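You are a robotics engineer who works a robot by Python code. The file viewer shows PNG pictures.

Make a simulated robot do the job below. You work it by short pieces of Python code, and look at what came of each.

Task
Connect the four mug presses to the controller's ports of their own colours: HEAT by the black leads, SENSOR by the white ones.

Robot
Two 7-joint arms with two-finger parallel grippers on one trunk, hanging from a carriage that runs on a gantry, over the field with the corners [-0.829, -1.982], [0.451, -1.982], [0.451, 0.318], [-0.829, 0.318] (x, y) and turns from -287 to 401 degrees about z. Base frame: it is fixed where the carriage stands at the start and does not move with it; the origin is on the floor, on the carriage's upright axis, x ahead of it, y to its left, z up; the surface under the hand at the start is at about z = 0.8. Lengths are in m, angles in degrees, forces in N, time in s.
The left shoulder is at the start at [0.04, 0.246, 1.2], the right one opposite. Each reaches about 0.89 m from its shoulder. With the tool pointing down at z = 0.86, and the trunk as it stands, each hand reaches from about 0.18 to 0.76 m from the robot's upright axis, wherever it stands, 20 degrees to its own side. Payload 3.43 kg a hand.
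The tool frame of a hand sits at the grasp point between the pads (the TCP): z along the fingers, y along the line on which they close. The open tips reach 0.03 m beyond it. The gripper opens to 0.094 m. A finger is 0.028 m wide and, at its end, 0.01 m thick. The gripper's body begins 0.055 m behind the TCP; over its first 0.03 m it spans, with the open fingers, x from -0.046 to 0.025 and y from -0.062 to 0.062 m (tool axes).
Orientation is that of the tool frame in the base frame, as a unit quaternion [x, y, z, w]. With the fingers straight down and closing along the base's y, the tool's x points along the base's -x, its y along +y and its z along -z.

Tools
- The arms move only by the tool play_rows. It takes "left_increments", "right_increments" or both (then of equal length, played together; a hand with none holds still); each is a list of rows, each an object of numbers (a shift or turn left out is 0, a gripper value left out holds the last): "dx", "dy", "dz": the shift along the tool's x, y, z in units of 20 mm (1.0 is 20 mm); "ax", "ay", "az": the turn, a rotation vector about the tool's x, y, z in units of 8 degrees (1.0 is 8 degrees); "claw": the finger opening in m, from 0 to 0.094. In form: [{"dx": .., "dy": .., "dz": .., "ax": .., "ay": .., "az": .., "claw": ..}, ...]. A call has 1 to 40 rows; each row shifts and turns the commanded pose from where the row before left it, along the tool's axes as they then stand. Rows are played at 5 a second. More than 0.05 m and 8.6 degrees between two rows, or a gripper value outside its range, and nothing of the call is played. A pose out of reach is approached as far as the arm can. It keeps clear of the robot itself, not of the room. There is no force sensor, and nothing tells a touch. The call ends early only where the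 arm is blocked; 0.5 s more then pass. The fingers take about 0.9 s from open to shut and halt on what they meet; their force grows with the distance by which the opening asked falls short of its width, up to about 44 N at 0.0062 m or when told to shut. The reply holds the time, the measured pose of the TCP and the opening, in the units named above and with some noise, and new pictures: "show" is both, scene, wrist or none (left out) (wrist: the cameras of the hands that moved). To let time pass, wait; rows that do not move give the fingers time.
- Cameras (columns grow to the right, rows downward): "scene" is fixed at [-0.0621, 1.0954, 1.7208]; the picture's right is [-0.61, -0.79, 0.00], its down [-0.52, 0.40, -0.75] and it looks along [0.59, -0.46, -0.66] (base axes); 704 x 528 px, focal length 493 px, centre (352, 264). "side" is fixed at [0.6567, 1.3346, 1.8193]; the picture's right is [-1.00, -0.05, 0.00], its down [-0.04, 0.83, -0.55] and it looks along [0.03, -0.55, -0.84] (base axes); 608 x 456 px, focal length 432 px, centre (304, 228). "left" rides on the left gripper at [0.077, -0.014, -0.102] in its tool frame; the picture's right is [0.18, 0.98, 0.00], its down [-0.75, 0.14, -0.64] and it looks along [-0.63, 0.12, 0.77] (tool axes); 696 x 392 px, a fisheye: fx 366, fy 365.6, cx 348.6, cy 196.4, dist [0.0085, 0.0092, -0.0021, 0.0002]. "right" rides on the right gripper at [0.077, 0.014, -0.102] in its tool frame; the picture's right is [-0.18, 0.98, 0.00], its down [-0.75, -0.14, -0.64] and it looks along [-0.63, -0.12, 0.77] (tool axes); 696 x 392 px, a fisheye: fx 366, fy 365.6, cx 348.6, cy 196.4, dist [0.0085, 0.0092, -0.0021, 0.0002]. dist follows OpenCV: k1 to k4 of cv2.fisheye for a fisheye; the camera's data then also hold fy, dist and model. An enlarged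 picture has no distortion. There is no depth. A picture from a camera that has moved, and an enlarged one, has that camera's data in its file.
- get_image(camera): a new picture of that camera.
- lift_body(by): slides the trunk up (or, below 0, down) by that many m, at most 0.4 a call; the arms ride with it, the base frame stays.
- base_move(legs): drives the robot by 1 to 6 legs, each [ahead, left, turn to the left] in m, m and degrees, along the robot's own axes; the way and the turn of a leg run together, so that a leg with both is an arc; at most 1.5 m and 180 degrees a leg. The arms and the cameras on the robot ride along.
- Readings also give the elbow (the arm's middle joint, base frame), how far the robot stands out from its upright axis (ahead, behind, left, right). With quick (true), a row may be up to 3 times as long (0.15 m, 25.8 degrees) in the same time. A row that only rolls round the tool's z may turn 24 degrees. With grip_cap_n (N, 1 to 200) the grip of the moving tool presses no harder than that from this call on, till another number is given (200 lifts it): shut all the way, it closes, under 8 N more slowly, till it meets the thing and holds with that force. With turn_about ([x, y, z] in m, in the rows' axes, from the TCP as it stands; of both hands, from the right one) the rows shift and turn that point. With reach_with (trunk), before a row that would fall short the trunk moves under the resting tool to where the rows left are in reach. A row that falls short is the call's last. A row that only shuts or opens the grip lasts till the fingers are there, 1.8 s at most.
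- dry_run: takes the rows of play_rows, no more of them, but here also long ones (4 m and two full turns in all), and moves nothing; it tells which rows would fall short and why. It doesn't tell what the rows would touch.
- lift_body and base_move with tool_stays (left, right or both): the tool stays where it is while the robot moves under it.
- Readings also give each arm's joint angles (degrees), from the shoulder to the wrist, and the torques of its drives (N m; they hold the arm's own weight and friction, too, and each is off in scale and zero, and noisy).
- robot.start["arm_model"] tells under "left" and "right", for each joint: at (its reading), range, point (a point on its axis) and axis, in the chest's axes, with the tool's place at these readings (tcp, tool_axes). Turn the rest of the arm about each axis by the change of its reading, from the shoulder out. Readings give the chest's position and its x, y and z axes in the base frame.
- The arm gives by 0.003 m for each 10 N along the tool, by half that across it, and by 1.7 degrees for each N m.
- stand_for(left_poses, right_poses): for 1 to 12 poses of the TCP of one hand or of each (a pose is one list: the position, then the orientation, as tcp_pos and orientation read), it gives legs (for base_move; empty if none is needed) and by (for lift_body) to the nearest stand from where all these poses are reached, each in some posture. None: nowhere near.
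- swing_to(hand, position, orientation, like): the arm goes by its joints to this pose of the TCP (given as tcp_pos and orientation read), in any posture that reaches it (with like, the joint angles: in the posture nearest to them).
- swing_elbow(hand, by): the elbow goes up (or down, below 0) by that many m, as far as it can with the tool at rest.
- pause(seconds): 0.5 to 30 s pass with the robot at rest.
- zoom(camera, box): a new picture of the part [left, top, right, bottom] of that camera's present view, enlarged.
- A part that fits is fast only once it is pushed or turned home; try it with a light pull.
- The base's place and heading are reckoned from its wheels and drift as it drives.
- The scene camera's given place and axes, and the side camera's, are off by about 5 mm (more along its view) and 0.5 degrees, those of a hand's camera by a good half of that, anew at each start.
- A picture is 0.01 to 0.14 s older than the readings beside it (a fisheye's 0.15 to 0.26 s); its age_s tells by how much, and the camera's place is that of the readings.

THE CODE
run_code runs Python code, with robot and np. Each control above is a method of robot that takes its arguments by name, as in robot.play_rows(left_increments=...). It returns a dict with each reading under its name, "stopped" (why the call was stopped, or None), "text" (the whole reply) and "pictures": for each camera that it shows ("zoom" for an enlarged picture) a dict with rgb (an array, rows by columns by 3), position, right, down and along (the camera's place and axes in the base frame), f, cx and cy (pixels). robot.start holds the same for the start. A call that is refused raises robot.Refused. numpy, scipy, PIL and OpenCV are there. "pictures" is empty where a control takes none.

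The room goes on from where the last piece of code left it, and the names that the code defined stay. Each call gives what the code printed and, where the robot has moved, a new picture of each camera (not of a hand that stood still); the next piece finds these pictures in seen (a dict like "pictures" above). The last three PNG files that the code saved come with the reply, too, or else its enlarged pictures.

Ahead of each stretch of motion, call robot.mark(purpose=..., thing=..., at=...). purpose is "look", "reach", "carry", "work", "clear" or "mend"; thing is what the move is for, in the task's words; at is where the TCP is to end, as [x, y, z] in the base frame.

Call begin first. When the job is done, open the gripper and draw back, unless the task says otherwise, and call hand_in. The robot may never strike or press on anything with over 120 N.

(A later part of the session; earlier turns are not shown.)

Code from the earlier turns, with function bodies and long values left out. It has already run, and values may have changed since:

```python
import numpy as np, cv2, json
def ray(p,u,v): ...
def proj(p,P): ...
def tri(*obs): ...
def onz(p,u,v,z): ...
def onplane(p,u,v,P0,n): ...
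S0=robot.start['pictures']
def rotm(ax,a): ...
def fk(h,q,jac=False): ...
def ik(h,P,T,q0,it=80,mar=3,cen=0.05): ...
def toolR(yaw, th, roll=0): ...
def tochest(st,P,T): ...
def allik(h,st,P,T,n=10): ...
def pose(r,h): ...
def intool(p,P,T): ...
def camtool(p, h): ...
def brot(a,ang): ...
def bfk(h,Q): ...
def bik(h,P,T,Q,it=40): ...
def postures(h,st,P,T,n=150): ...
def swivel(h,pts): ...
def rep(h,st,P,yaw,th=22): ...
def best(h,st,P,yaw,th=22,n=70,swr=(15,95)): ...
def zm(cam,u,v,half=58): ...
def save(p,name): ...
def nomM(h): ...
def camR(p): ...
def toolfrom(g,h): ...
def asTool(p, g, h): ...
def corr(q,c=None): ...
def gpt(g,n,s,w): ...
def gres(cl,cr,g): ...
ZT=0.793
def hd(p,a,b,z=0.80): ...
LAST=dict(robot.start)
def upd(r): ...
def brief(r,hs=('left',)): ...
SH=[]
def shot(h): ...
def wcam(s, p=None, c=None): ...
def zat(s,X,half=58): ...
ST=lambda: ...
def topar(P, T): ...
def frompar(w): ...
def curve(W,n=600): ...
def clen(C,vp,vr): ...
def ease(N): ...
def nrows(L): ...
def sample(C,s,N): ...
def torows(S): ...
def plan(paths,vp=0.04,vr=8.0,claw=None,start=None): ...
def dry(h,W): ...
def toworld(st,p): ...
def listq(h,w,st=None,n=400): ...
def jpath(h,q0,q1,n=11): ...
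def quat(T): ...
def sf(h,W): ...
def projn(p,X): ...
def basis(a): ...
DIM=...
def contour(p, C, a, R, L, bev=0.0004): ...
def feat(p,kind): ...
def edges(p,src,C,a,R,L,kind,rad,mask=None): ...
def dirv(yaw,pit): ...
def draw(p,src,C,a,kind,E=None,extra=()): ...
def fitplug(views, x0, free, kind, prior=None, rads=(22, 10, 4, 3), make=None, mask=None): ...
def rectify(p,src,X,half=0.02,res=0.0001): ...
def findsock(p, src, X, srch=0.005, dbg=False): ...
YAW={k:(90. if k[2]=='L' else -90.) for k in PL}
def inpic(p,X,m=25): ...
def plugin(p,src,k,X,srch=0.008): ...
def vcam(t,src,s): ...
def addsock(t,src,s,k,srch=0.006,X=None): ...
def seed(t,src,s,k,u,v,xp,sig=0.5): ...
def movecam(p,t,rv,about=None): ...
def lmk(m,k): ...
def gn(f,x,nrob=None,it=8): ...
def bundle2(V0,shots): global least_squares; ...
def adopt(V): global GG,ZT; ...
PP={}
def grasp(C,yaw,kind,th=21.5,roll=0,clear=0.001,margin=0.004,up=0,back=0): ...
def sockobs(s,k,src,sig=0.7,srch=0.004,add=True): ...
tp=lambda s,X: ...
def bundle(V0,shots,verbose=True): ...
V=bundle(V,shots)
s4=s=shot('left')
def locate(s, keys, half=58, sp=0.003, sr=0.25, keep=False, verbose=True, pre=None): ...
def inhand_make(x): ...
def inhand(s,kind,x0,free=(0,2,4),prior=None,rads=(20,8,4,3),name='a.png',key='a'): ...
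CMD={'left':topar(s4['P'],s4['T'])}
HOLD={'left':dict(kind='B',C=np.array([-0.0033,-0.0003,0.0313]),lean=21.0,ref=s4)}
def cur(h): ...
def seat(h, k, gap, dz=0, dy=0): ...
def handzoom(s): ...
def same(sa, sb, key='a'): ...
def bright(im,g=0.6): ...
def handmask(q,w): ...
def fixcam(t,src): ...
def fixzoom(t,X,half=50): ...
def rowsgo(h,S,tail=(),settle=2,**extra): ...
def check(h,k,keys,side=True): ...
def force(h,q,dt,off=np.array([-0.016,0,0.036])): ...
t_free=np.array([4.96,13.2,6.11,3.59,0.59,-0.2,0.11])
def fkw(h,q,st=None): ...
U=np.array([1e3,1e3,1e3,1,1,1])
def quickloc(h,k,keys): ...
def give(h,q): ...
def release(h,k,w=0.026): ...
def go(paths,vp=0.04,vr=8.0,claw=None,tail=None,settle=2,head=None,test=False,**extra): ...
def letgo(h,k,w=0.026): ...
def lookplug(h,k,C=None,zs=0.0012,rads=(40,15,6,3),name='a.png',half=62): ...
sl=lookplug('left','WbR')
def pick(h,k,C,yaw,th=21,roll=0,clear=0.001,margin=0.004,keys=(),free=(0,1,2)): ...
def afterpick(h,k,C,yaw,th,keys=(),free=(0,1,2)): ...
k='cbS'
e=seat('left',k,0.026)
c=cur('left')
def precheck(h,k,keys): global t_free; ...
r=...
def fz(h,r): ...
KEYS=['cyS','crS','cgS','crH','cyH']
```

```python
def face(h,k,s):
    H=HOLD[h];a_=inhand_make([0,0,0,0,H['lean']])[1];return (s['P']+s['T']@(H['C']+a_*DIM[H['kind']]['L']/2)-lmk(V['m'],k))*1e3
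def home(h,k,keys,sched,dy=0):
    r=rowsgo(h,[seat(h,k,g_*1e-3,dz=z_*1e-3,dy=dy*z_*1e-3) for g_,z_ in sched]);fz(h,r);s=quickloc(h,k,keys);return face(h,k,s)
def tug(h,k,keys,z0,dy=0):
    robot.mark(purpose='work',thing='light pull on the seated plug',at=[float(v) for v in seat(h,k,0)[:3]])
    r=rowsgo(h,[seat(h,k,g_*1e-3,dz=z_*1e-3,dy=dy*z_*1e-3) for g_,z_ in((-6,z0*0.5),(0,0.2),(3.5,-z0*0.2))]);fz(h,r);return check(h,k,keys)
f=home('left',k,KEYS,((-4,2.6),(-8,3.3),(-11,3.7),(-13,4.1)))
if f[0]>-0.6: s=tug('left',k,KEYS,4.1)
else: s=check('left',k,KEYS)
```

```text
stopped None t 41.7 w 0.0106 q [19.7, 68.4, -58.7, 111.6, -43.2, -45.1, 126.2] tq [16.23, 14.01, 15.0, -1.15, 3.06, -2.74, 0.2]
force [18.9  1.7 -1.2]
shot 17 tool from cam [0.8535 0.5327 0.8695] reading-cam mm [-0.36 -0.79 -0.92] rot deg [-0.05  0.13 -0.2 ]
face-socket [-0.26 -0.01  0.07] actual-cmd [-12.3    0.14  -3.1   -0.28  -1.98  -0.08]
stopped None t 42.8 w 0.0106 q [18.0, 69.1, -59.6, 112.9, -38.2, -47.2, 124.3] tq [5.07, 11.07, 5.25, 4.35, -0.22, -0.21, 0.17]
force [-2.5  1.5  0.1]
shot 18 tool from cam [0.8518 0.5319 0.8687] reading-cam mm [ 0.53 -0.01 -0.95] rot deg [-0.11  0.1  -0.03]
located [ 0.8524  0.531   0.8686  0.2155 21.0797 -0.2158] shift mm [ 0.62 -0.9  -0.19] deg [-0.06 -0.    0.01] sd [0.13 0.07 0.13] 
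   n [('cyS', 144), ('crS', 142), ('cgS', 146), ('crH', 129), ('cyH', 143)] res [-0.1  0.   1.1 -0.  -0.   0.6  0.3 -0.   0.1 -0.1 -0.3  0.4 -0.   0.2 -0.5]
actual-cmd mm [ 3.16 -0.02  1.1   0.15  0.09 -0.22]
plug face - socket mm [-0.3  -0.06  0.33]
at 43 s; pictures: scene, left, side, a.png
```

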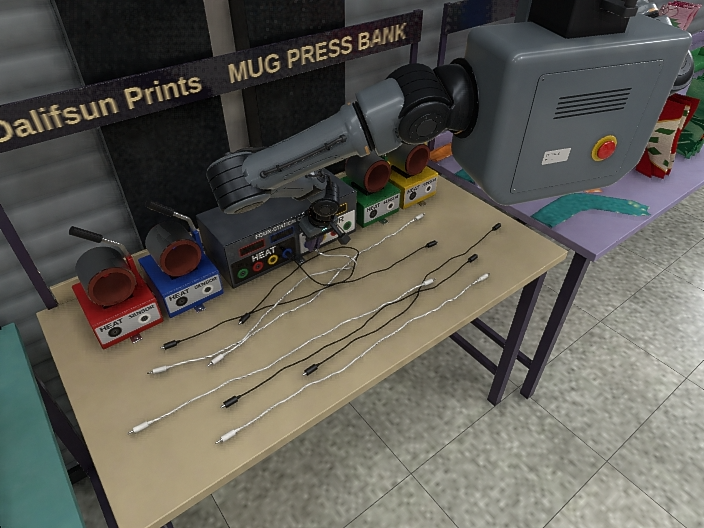

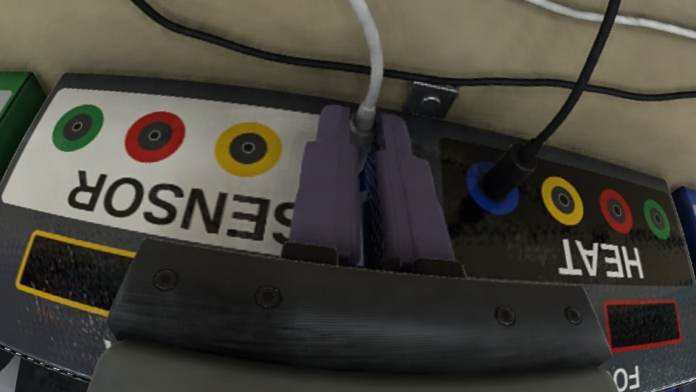

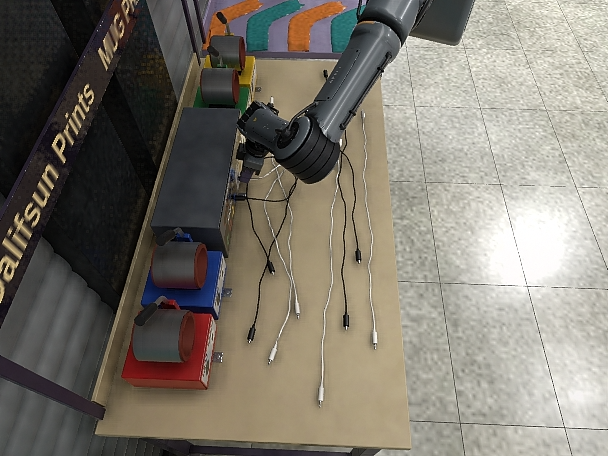

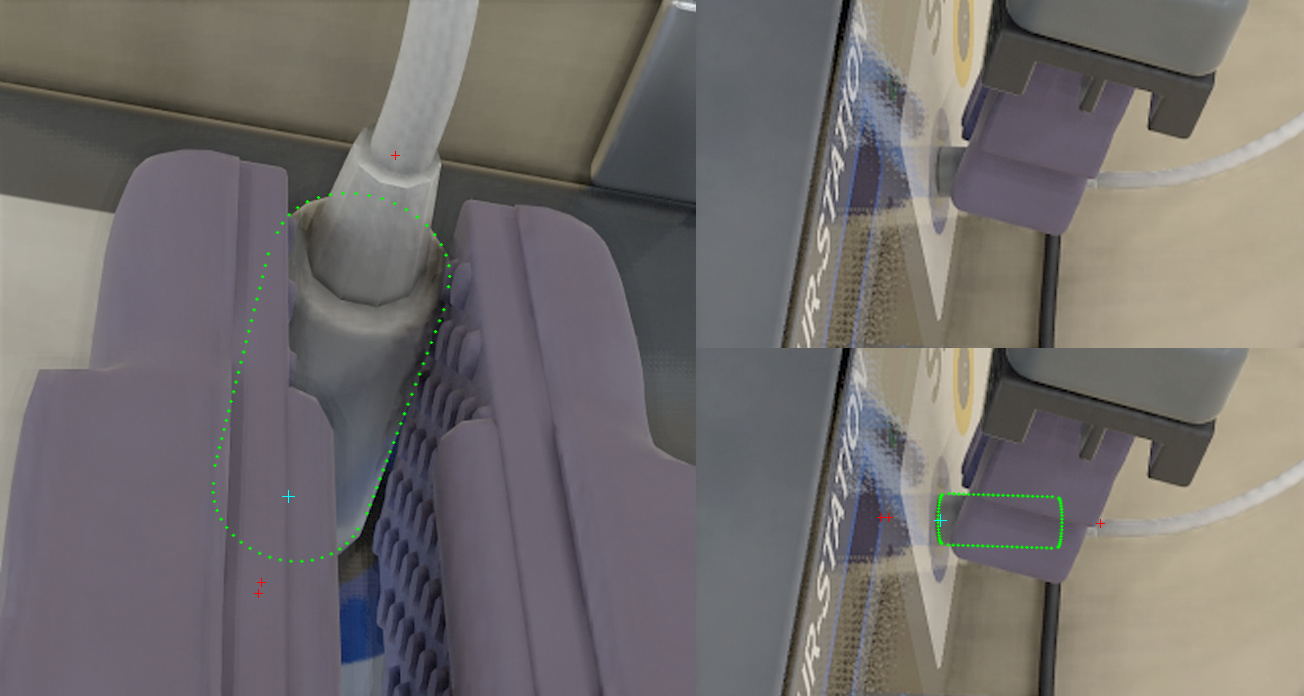

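```python
letgo('left','cbS',0.024)
c=cur('left');g=grasp(PP['B2R'],YAW['B2R'],'B',21,0,0.001,up=0.028,back=0.003)
robot.mark(purpose='reach',thing='right plug of the black lead for red HEAT',at=[float(v) for v in g[:3]])
r=go({'left':[c+[-0.028,0,0.055,0,0,0],[0.765,0.39,0.925,-48,21],[g[0]+0.008,g[1]+0.025,0.91,g[3]+4,21],g]},vp=0.04,claw={'left':(0.5,0.025)})
def look(h,k,keys=(),C=None):
    s=lookplug(h,k,C);kind=k[0];d=DIM[kind]
    if keys:
        locate(s,keys,half=45);print('loc-cmd',np.round((topar(s['P'],s['T'])-CMD[h])*U,2))
        p=wcam(s,s['a']);hm=handmask(corr(asTool(s['a'],s['g'],h)),s['w']);mk=lambda X_,K:hm((X_-s['P'])@s['T'],K)
        x=s['x'].copy();x[:3]+=s['P']-CMD[h][:3]
        x,Es,m,n=fitplug([(p,s['a'])],x,[0,1,2,3],kind,prior={2:(ZT+d['R'],0.0003)},rads=(14,7,4,3),mask=mk);s['x']=x;CMD[h]=topar(s['P'],s['T'])
        print('after locating',np.round(x[:4],4),'dz mm %.2f'%((x[2]-ZT-d['R'])*1e3),'med %.2f'%m,n)
    return s
sl=look('left','B2R',['pgH','cgS'])
```

```text
released None 0.0246
stopped: None | t 47.3 | base [0.3858, 0.3113, -20.1] chest z 1.3785
left [0.6957, 0.2417, 0.8626] [0.734, 0.655, -0.136, 0.12] w 0.0246 q [32.7, 34.9, -74.1, 107.7, -55.1, -40.1, 56.9] elbow [0.7234, 0.6302, 1.1321]
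left rows 17 cmd [  0.6936   0.2395   0.863  -96.6     21.       0.    ] reading-cmd [ 2.1  2.2 -0.4  0.1 -0.1 -0.1] tq [11.14, 0.03, 6.26, 6.48, 0.56, 0.31, 0.12]
shot 19 tool from cam [0.6956 0.241  0.8625] reading-cam mm [0.07 0.73 0.08] rot deg [ 0.27 -0.16 -0.05]
B2R [  0.6911   0.2231   0.8083 -95.9169] vs map mm [-0.6  0.1 -0.4] med 0.57 73 | free: dz -0.61 pitch 0.3
pgH out of view
cgS out of view
located [  0.6956   0.241    0.8625 -96.4855  21.1784  -0.2451] shift mm [0. 0. 0.] deg [0. 0. 0.] sd [3. 3. 3.] 
   n [] res []
loc-cmd [ 2.01  1.46 -0.46  0.11  0.18 -0.25]
after locating [  0.6929   0.2245   0.808  -95.7734] dz mm -0.68 med 0.55 72
at 47 s; pictures: scene, left, side, a.png
```

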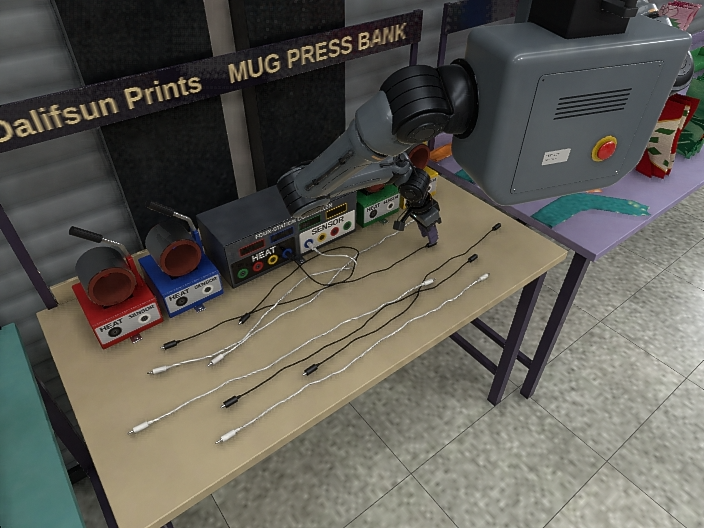

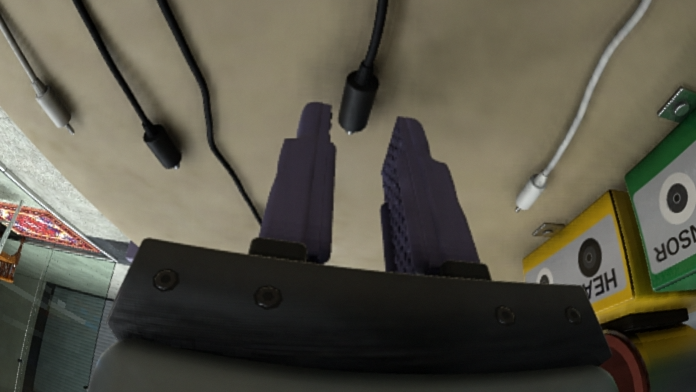

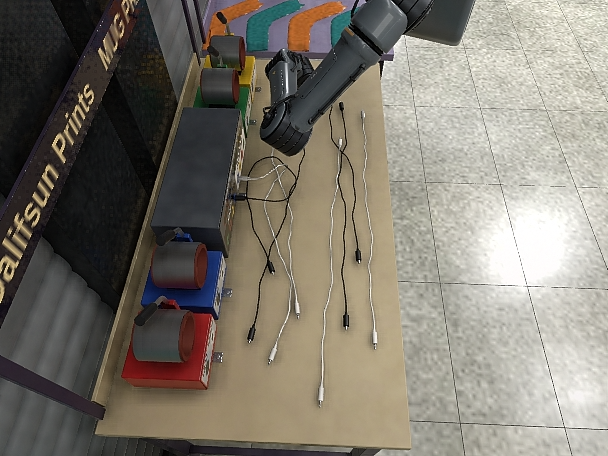

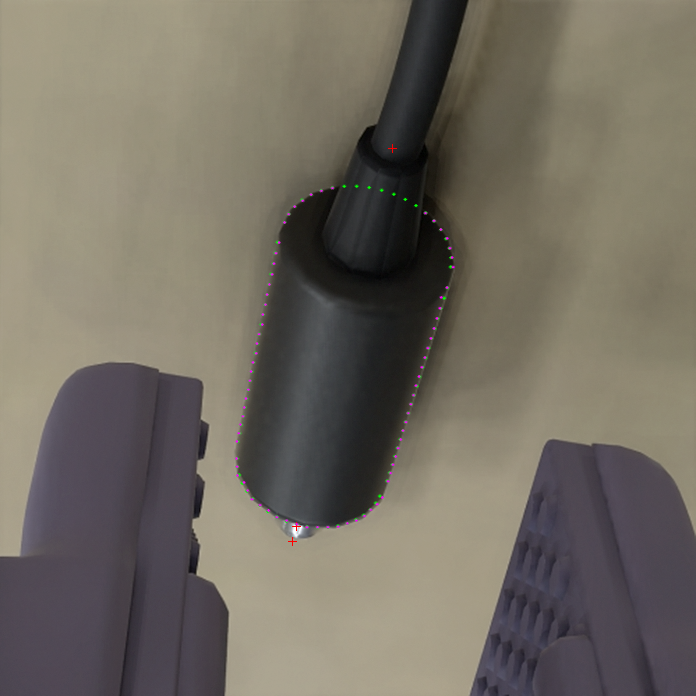

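```python
x=sl['x'];sp=pick('left','B2R',x[:3]+[0,0,0.0002],x[3],clear=0.0011,keys=[])
```

```text
stopped: None | t 49.2 | base [0.3858, 0.3113, -20.1] chest z 1.3785
left [0.6936, 0.2378, 0.8341] [0.731, 0.658, -0.132, 0.118] w 0.013 q [31.0, 33.4, -75.7, 103.2, -49.8, -40.5, 52.0] elbow [0.7161, 0.624, 1.1255]
left rows 7 cmd [  0.6942   0.2381   0.8346 -95.7734  21.       0.    ] reading-cmd [-0.6 -0.3 -0.5 -0.3 -0.6 -0.1] tq [10.38, -0.13, 6.22, 6.64, 0.48, 0.19, 0.16]
shot 20 tool from cam [0.6923 0.2394 0.8333] reading-cam mm [ 1.28 -1.58  0.82] rot deg [ 0.25  0.08 -0.12]
expected in hand [-3.3   0.   29.55]
fit: along 0.82 side -0.04 up 0.02 lean 19.15 med 0.61 n 24 [-4.08 -0.04 29.82]
at 49 s; pictures: scene, left, side, a.png
```

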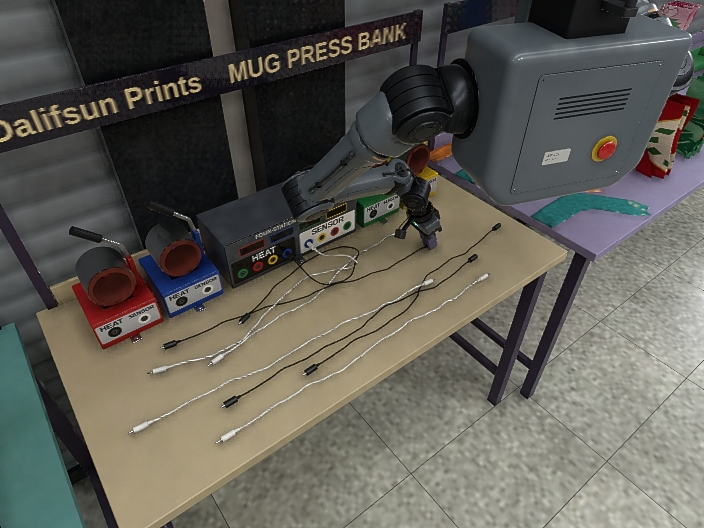

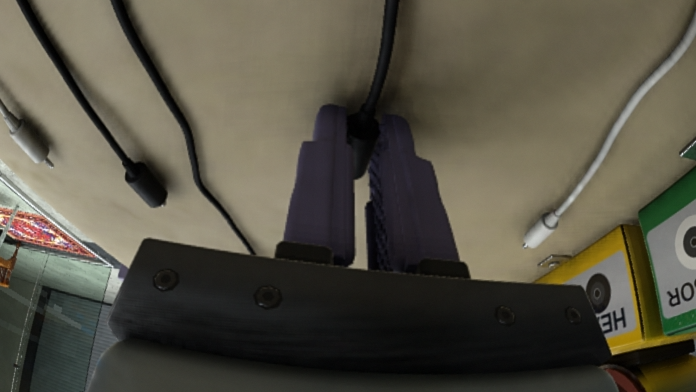

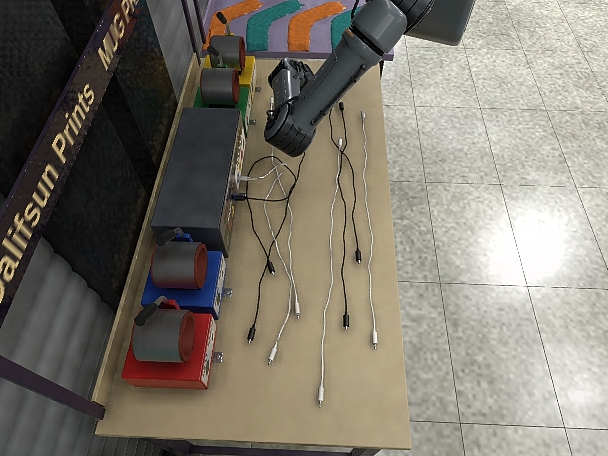

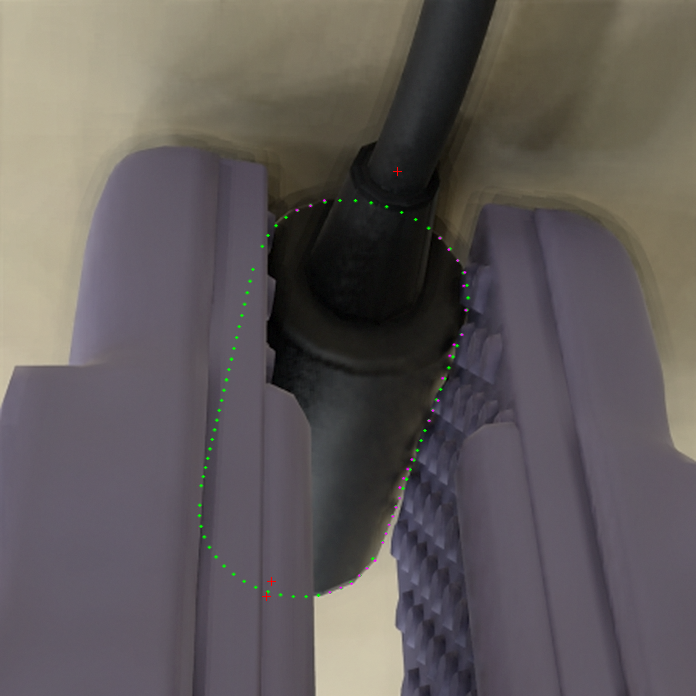

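```python
SIDE={'left':-0.00033,'right':0.0}
def fitinhand(h,s,kind,Ct,th,su=0.0007,sl_=0.3,ss=0.00008,rads=(20,8,4,3),skew=0.0):
    q=corr(asTool(s['a'],s['g'],h));d=DIM[kind];ax=inhand_make([0,0,0,0,th])[1];up=np.array([-ax[2],0,ax[0]]);hm=handmask(q,s['w'])
    mk=lambda x:(np.array([Ct[0],0,Ct[2]])+ax*x[0]+np.array([0,1.,0])*x[1]+up*x[2],inhand_make([0,0,0,x[4]*1e3,x[3]*1e3])[1])
    x=np.array([0,SIDE[h],0,th*1e-3,skew*1e-3])
    for rad in rads:
        C,a=mk(x);e,n,ok,K=edges(q,s['a'],C,a,d['R'],d['L'],kind,rad,hm)
        def f(y):
            C,a=mk(y);X,_,_=contour(q,C,a,d['R'],d['L']);r=((projn(q,X)-e)*n).sum(1)[ok]/max(1,rad/4)
            return np.r_[r*np.where(K[ok]==0,0.5,1.0),y[0]/0.002,(y[1]-SIDE[h])/ss,y[2]/su,(y[3]*1e3-th)/sl_,(y[4]*1e3-skew)/0.15]
        so=gn(f,x,int(ok.sum()));x=so.x
    sd=np.sqrt(np.diag(np.linalg.inv(so.jac.T@so.jac)));C,a=mk(x)
    print('fit along,side,up,lean,skew',np.round(x*1e3,2),'sd',np.round(sd*1e3,2),'n',[int((ok&(K==i)).sum()) for i in range(3)],'med %.2f'%np.median(np.abs(so.fun[:-5])),'C',np.round(C*1e3,2))
    return C,x[3]*1e3,draw(q,{'rgb':bright(s['a']['rgb'],0.7)},C,a,kind,(e,n,ok))
print('earlier two, as a test')
fitinhand('left',s4,'B',np.array([-0.003,0,0.0313]),21.0);fitinhand('left',SH[14],'W',np.array([-0.0026,0,0.03017]),20.9)
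def leanof(s): return 0.5*(topar(s['Pr'],s['Tr'])[4]+topar(*toolfrom(s['g'],s['h']))[4])
print(leanof(sp))
C,le,im=fitinhand('left',sp,'B',np.array([-0.0033,0,0.02955]),leanof(sp));HOLD['left'].update(C=C,lean=le);save(im,'a.png')
def afterpick(h,k,C,yaw,th,keys=(),free=None):
    kind=k[0];s=shot(h)
    if keys:locate(s,keys,half=45);print('loc-cmd',np.round((topar(s['P'],s['T'])-CMD[h])*U,2))
    else:s['P'],s['T']=frompar(CMD[h])
    handzoom(s);Ct=s['T'].T@(np.array(C)-s['P']);print('expected in hand',np.round(Ct*1e3,2),'lean',leanof(s))
    Ch,le,im=fitinhand(h,s,kind,Ct,leanof(s),su=0.0004 if keys else 0.0007);HOLD[h]=dict(kind=kind,C=Ch,lean=le,ref=s,name=k);save(im,'a.png' if h=='left' else 'b.png');return s
```

```text
earlier two, as a test
fit along,side,up,lean,skew [ 0.38 -0.33  0.19 20.94  0.05] sd [0.28 0.06 0.23 0.24 0.12] n [22, 6, 10] med 0.34 C [-3.42 -0.33 31.25]
fit along,side,up,lean,skew [-0.16 -0.35  0.15 20.95 -0.16] sd [0.3  0.07 0.27 0.25 0.12] n [15, 3, 8] med 0.89 C [-2.51 -0.35 29.97]
20.52903796576444
fit along,side,up,lean,skew [-0.27 -0.32  0.94 20.14  0.2 ] sd [0.26 0.06 0.22 0.24 0.11] n [18, 6, 9] med 0.73 C [-3.38 -0.32 28.57]
at 49 s; pictures: a.png
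```

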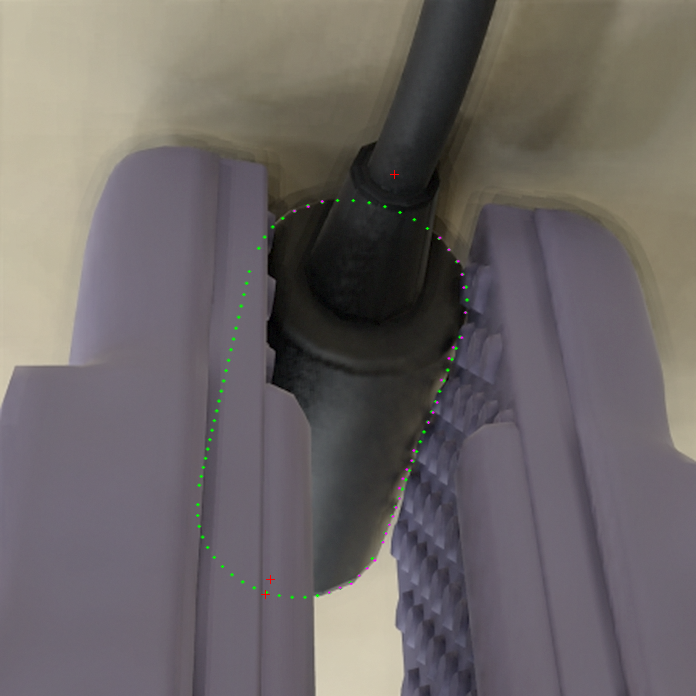

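```python
HOLD['left']['lean']=20.3
k='crH';e=seat('left',k,0.022)
robot.mark(purpose='carry',thing='black lead plug to the controller\'s red HEAT port',at=[float(v) for v in e[:3]])
c=cur('left')
r=go({'left':[c+[0.003,0.012,0.085,3,0,0],[0.755,0.43,0.945,-50,21],[0.745,0.62,0.93,-8,21],[0.755,e[1],0.895,0,e[4]],[0.79,e[1],e[2]+0.002,0,e[4]],e]},vp=0.035,vr=7.5)
if r: s=precheck('left',k,['cyH','cgH','cyS','crS','pbS','pbH'])
```

```text
stopped: None | t 53.7 | base [0.3858, 0.3113, -20.1] chest z 1.3781
left [0.8301, 0.6952, 0.8692] [0.002, 0.984, 0.001, 0.176] w 0.013 q [7.8, 90.2, -66.1, 110.7, -14.0, -26.9, 113.8] elbow [0.6411, 0.8393, 1.3529]
left rows 22 cmd [ 0.8307  0.6944  0.8667  0.0686 20.3     0.    ] reading-cmd [-0.6  0.8  2.5 -0.3 -0.   0.2] tq [3.66, 15.72, 5.32, 1.72, 0.67, -0.29, 0.13]
shot 21 tool from cam [0.8291 0.6938 0.8691] reading-cam mm [1.03 1.4  0.08] rot deg [ 0.01  0.16 -0.17]
cyS out of view
crS out of view
located [ 0.8295  0.6925  0.8696 -0.04   20.4468  0.1826] shift mm [ 0.47 -1.32  0.51] deg [ 0.04 -0.   -0.  ] sd [0.22 0.12 0.25] 
   n [('cyH', 142), ('cgH', 64), ('pbS', 144), ('pbH', 143)] res [ 0.1  0.1  0.  -1.8 -0.7  1.6  0.6  0.3 -0.7 -0.3 -0.1 -0.4]
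loc-cmd [-1.21 -1.94  2.97 -0.11  0.15  0.18]
give (array([0.0008, 0.    , 0.0004]), array([-0.0077, -0.1018,  0.0233]))
at 54 s; pictures: scene, left, side, a.png
```

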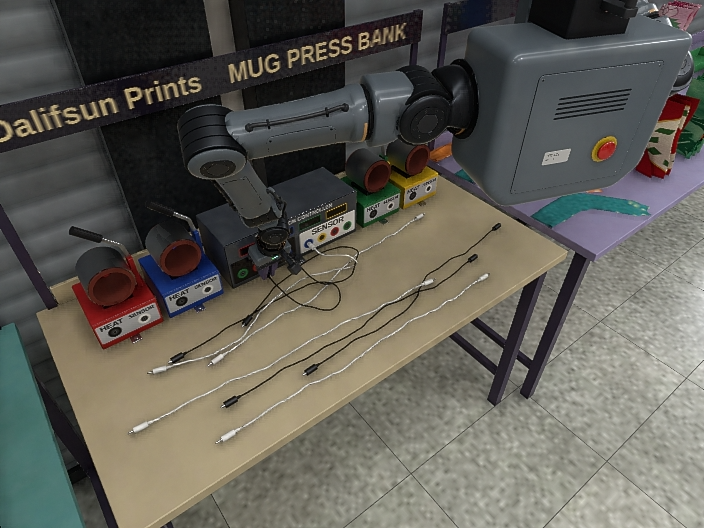

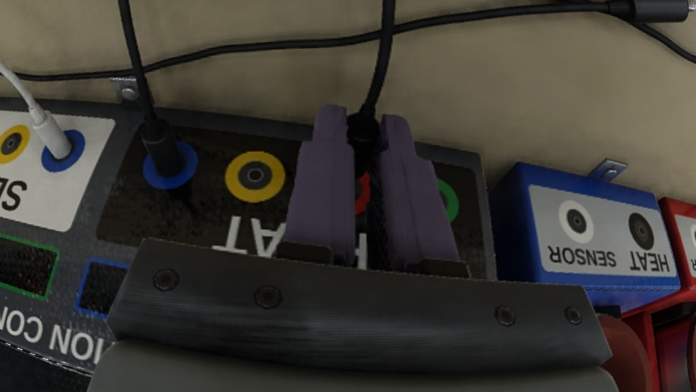

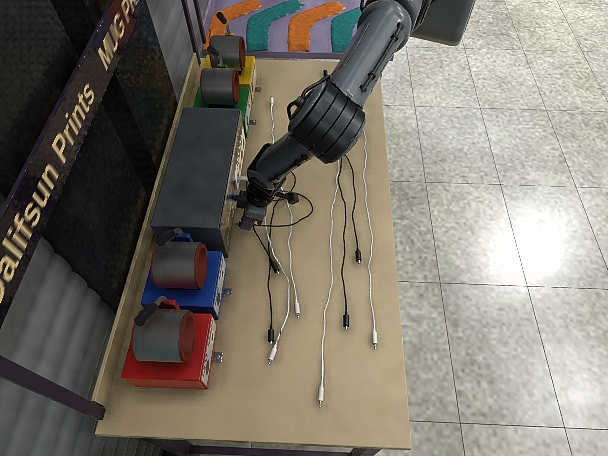

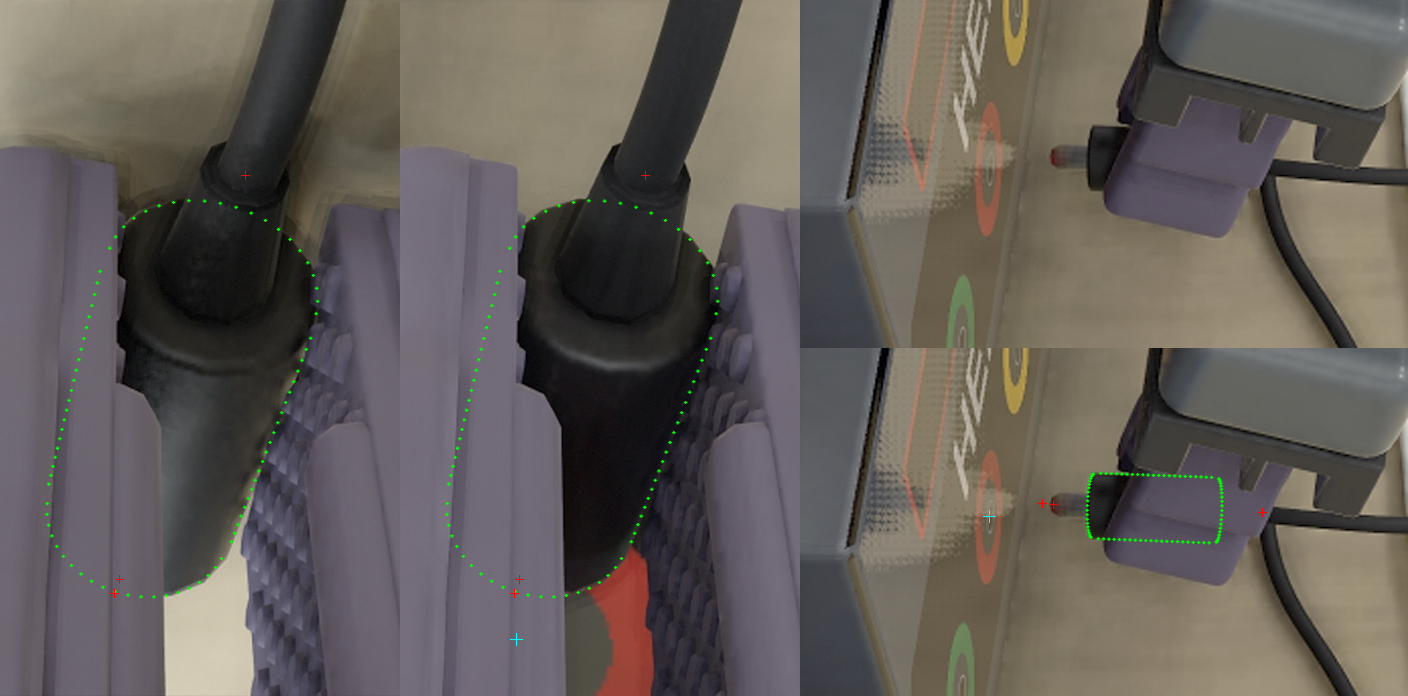

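```python
def enter(h,k,keys,ratio=0.38,dy=0):
    kind=HOLD[h]['kind'];robot.mark(purpose='work',thing='press the plug into its port',at=[float(v) for v in seat(h,k,0)[:3]])
    sch=((16,0),(12,0),(8,0),(4,2.5),(0,5.6)) if kind=='B' else ((21,0),(16.5,0),(12,0),(8,0),(4,2.3),(0,5.3))
    r=rowsgo(h,[seat(h,k,g_*1e-3,dz=z_*ratio*1e-3,dy=z_*dy*1e-3) for g_,z_ in sch]);fz(h,r);s=quickloc(h,k,keys);return face(h,k,s)
def finish(h,k,keys,ratio=0.38,dy=0,end=-14):
    sch=[(-4,8.4),(-8,10.4),(-11,11.2),(end,-end-0.8)]
    f=home(h,k,keys,[(g_,z_*ratio) for g_,z_ in sch],dy/max(ratio,1e-6))
    if f[0]>-0.7: return tug(h,k,keys,13*ratio,dy/max(ratio,1e-6))
    print('NOT HOME');return check(h,k,keys)
KEYS=['cyH','cgH','pbS','pbH']
f=enter('left',k,KEYS,0.38)
if f[0]>-7.3 and abs(f[1])<0.8 and abs(f[2])<1.2: s=finish('left',k,KEYS,0.38)
else: s=check('left',k,KEYS)
```

```text
stopped None t 55.4 w 0.013 q [9.7, 88.4, -64.2, 107.4, -18.7, -24.9, 114.5] tq [8.34, 16.79, 9.44, -0.7, 2.05, -0.89, 0.18]
force [ 7.6  0.4 -0.5]
shot 22 tool from cam [0.8462 0.6953 0.8674] reading-cam mm [ 1.89  0.26 -1.78] rot deg [-0.08  0.05 -0.05]
face-socket [-5.75 -0.14  0.1 ] actual-cmd [-5.44 -0.28 -1.7   0.15 -0.68  0.14]
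stopped None t 56.7 w 0.013 q [10.8, 87.7, -63.0, 106.0, -22.0, -23.5, 114.8] tq [13.45, 18.6, 15.23, -4.6, 4.52, -2.11, 0.16]
force [20.   1.9 -3. ]
shot 23 tool from cam [0.8539 0.6976 0.8679] reading-cam mm [ 0.79 -2.45 -0.2 ] rot deg [ 0.02  0.08 -0.1 ]
face-socket [-0.01 -0.03  0.22] actual-cmd [-13.24  -0.04  -4.    -0.07  -1.69   0.06]
stopped None t 57.8 w 0.013 q [9.1, 88.3, -64.2, 107.1, -16.9, -25.1, 113.8] tq [2.61, 15.71, 3.78, 0.87, -0.3, -0.17, 0.16]
force [-1.9  1.3 -1.8]
shot 24 tool from cam [0.8519 0.6951 0.8666] reading-cam mm [ 0.37  0.1  -0.13] rot deg [-0.11  0.06  0.13]
located [ 0.8524  0.6944  0.8668  0.2221 20.6844 -0.0405] shift mm [ 0.51 -0.73  0.14] deg [-0.   -0.    0.14] sd [0.18 0.08 0.16] 
   n [('cyH', 142), ('cgH', 93), ('pbS', 145), ('pbH', 145)] res [ 0.  -0.  -0.4 -0.5  0.   0.5  0.4  0.2 -0.2 -0.1 -0.2  0. ]
actual-cmd mm [ 3.19 -0.08  1.09  0.15  0.38 -0.04]
plug face - socket mm [-0.13 -0.02  0.29]
at 58 s; pictures: scene, left, side, a.png
```

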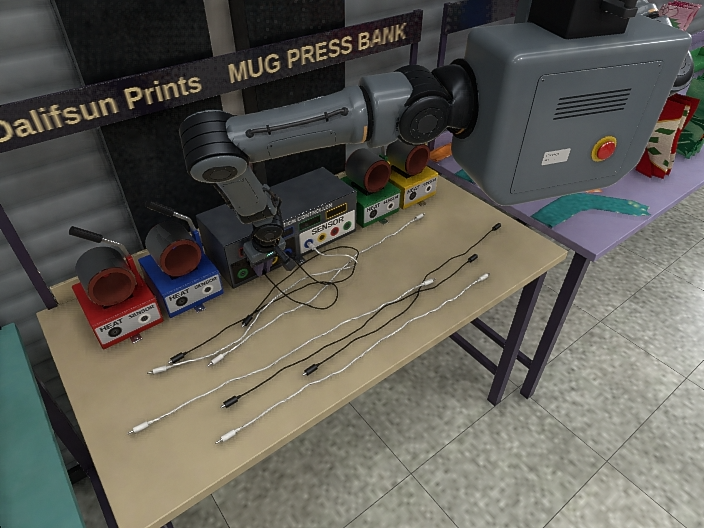

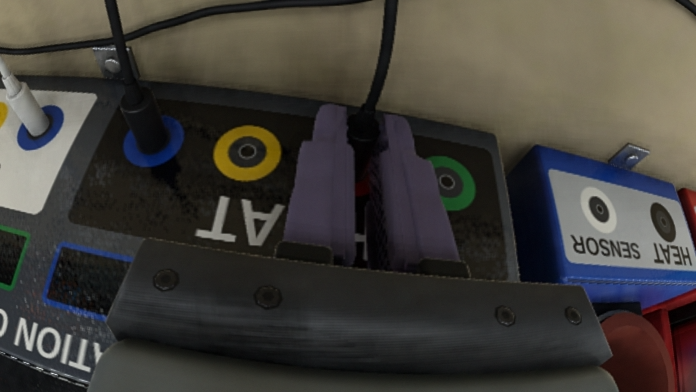

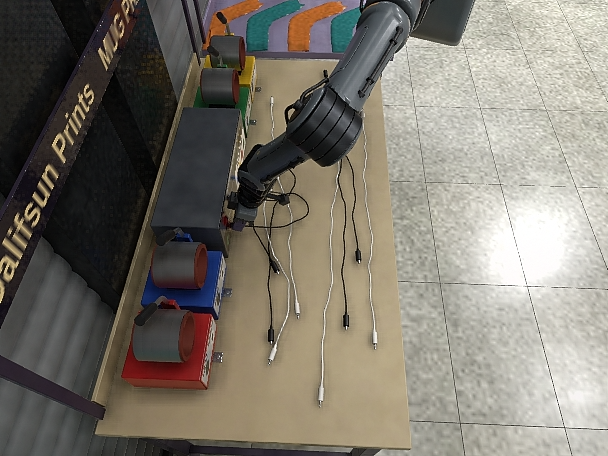

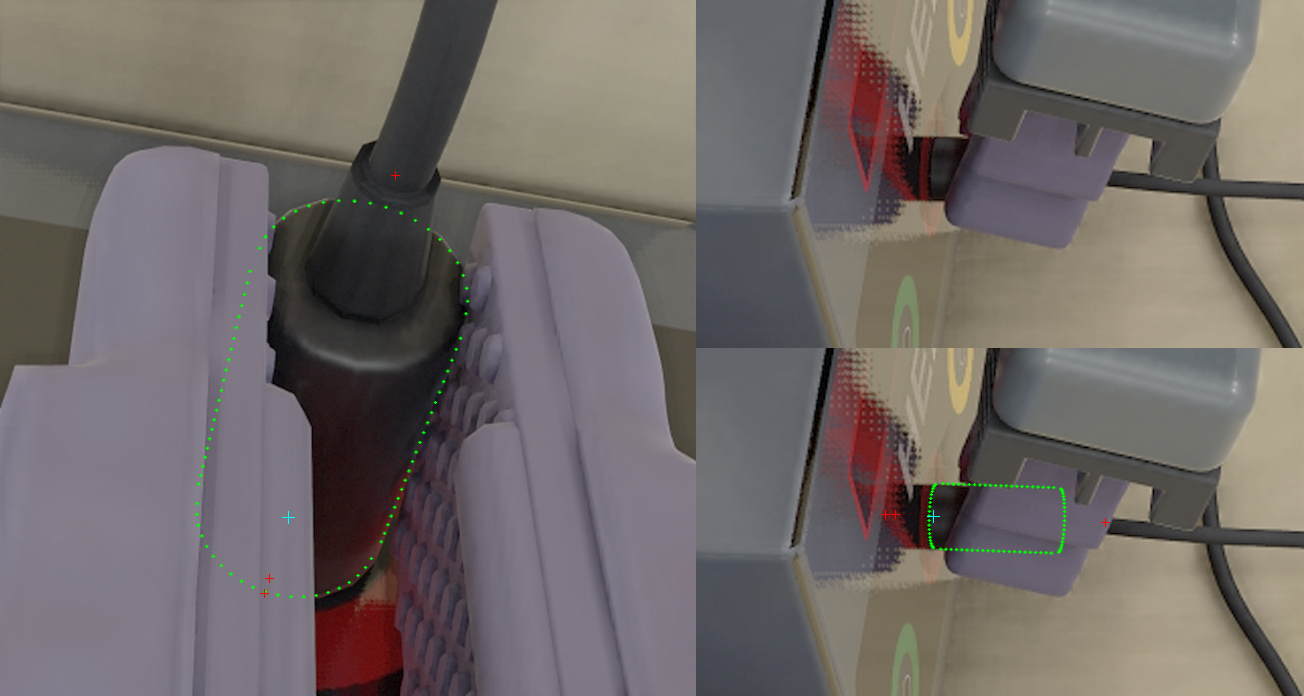

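```python
def topview(t,x0,x1,y0,y1,res=0.0005,z=None,n=2):
    # rectified view on the table plane from a fixed camera; x up, y to the left
    z=ZT+0.004 if z is None else z;p0=fixcam(t,S0[t]);uv=projn(p0,np.array([[x,y,z] for x in(x0,x1) for y in(y0,y1)]))
    W_,H={'scene':(704,528),'side':(608,456)}[t];b=[max(0,int(uv[:,0].min())),max(0,int(uv[:,1].min())),min(W_,int(uv[:,0].max())+1),min(H,int(uv[:,1].max())+1)]
    src=robot.zoom(camera=t,box=b)['pictures']['zoom'];p=fixcam(t,src)
    Y,X=np.meshgrid(np.arange(y1,y0,-res),np.arange(x1,x0,-res));P=np.stack([X.ravel(),Y.ravel(),np.full(X.size,z)],1);uv=projn(p,P).astype(np.float32)-.5
    im=cv2.remap(np.asarray(src['rgb'],np.uint8),uv[:,0].reshape(X.shape),uv[:,1].reshape(X.shape),cv2.INTER_CUBIC)
    for y in np.arange(np.ceil(y0/.05)*.05,y1,.05):u=int((y1-y)/res);cv2.line(im,(u,0),(u,8),(255,0,0));cv2.putText(im,'%.2f'%y,(u-16,20),0,0.4,(255,0,0))
    for x in np.arange(np.ceil(x0/.05)*.05,x1,.05):v=int((x1-x)/res);cv2.line(im,(0,v),(8,v),(255,0,0));cv2.putText(im,'%.2f'%x,(10,v+4),0,0.4,(255,0,0))
    return im
save(np.vstack([topview(t,0.62,0.86,0.68,1.12,0.0004) for t in('side','scene')]),'a.png')
```

```text
at 58 s; pictures: a.png
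```

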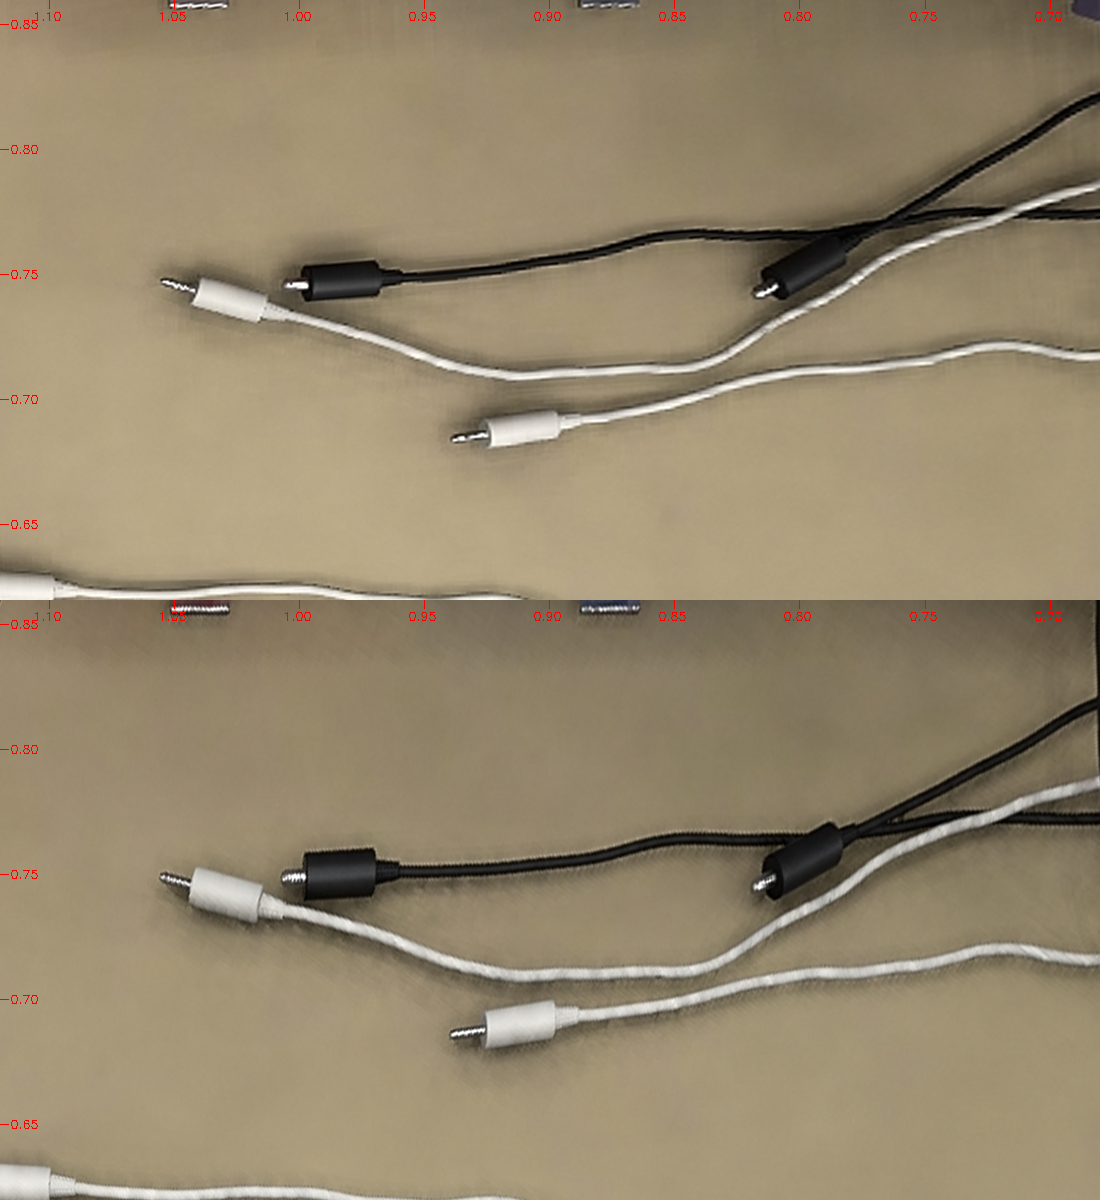

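```python
letgo('left','crH',0.026)
c=cur('left');g=grasp(PP['WaR'],YAW['WaR'],'W',21,0,0.001,up=0.028,back=0.003)
robot.mark(purpose='reach',thing='right plug of the white lead for red SENSOR',at=[float(v) for v in g[:3]])
r=go({'left':[c+[-0.03,0,0.06,0,0,0],[0.785,0.50,0.94,-35,21],[0.79,0.30,0.935,-72,21],[g[0]-0.003,g[1]+0.02,0.905,g[3]+1,21],g]},vp=0.045,claw={'left':(0.5,0.023)})
if r: sl=look('left','WaR',['pyH','pyS'])
```

```text
released None 0.0261
stopped: None | t 62.6 | base [0.3858, 0.3113, -20.1] chest z 1.3777
left [0.8171, 0.1762, 0.8619] [0.667, 0.722, -0.124, 0.133] w 0.0229 q [41.7, 23.9, -69.9, 85.1, -56.6, -33.9, 58.9] elbow [0.7556, 0.5562, 1.1471]
left rows 18 cmd [  0.8149   0.1738   0.8629 -85.8     21.       0.    ] reading-cmd [ 2.2  2.4 -1.   0.3 -0.  -0.1] tq [15.18, -1.99, 7.5, 5.44, 0.54, 0.17, 0.07]
shot 25 tool from cam [0.8168 0.1769 0.8628] reading-cam mm [ 0.34 -0.65 -0.9 ] rot deg [0.18 0.03 0.04]
WaR [  0.8134   0.1563   0.8083 -85.5244] vs map mm [-2.7 -0.9  0.9] med 0.21 70 | free: dz 0.93 pitch -0.1
pyS not found 38
located [  0.8167   0.175    0.8622 -85.5382  21.1467  -0.0806] shift mm [-0.06 -1.82 -0.57] deg [-0.    0.   -0.01] sd [0.73 1.16 0.73] 
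   n [('pyH', 64)] res [-0.   0.  -0.3]
loc-cmd [ 1.76  1.22 -0.71  0.26  0.15 -0.08]
after locating [  0.8152   0.1574   0.8077 -85.2527] dz mm 0.21 med 0.23 68
at 63 s; pictures: scene, left, side, a.png
```

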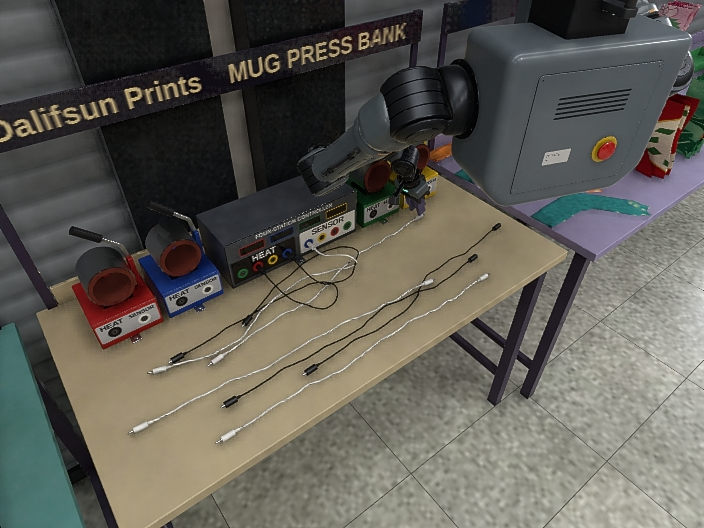

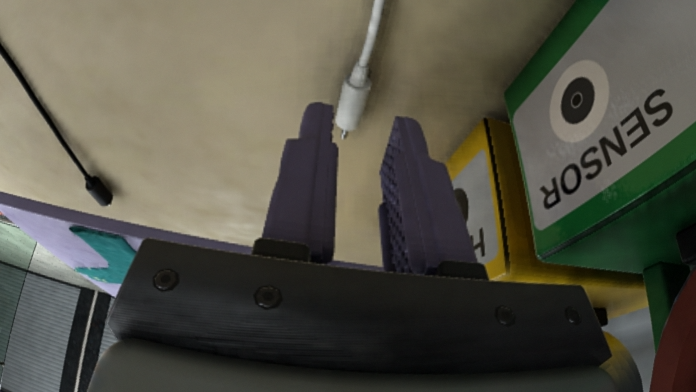

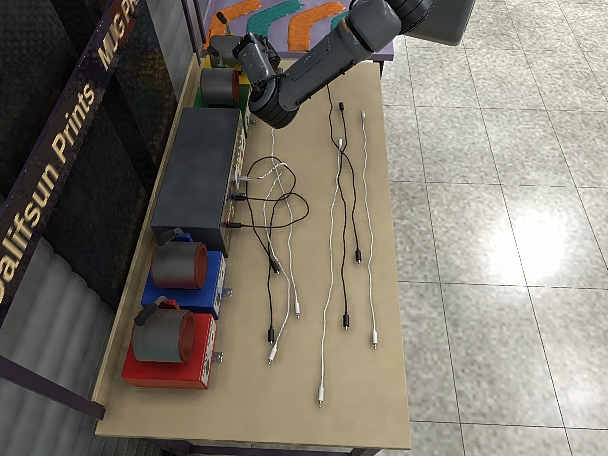

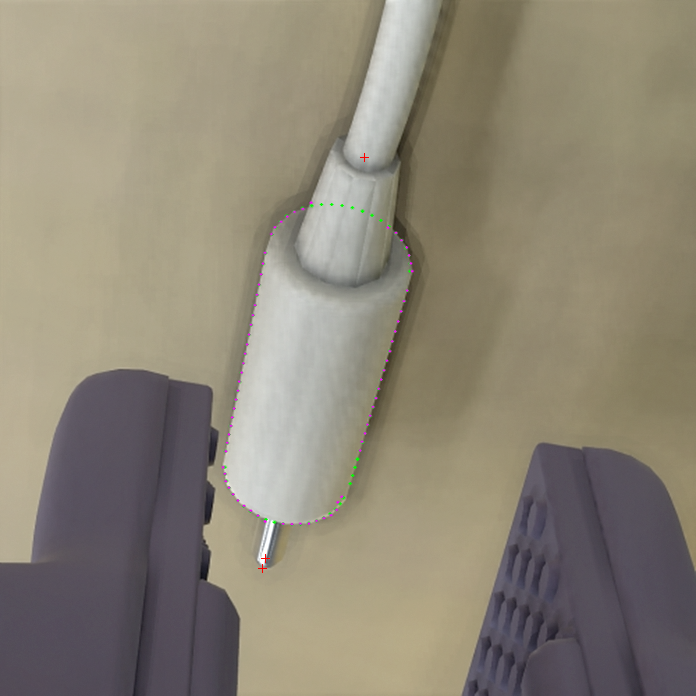

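```python
x=sl['x'];sp=pick('left','WaR',x[:3],x[3],clear=0.0012,keys=['pgS'])
```

```text
stopped: None | t 64.3 | base [0.3858, 0.3113, -20.1] chest z 1.3777
left [0.8142, 0.1725, 0.8363] [0.665, 0.724, -0.124, 0.133] w 0.0108 q [40.3, 22.3, -71.4, 80.8, -52.1, -33.4, 55.3] elbow [0.7472, 0.5469, 1.1371]
left rows 5 cmd [  0.814    0.171    0.8354 -85.2527  21.       0.    ] reading-cmd [ 0.2  1.5  0.9  0.1 -0.  -0.2] tq [15.08, -1.8, 7.2, 5.63, 0.49, 0.16, 0.13]
shot 26 tool from cam [0.8146 0.1699 0.8363] reading-cam mm [-0.37  2.59 -0.02] rot deg [ 0.2   0.05 -0.1 ]
located [  0.8145   0.1704   0.8362 -85.0608  21.1627  -0.1191] shift mm [-0.09  0.5  -0.08] deg [-0.  0.  0.] sd [0.32 0.31 0.39] 
   n [('pgS', 144)] res [ 0. -0.  0.]
loc-cmd [ 0.43 -0.56  0.85  0.19  0.16 -0.12]
expected in hand [-1.86 -0.37 31.33] lean 21.06037957387975
fit along,side,up,lean,skew [ 0.69 -0.34 -0.34 21.2  -0.13] sd [0.27 0.06 0.24 0.25 0.12] n [11, 4, 8] med 1.04 C [-2.38 -0.34 31.9 ]
at 64 s; pictures: scene, left, side, a.png
```

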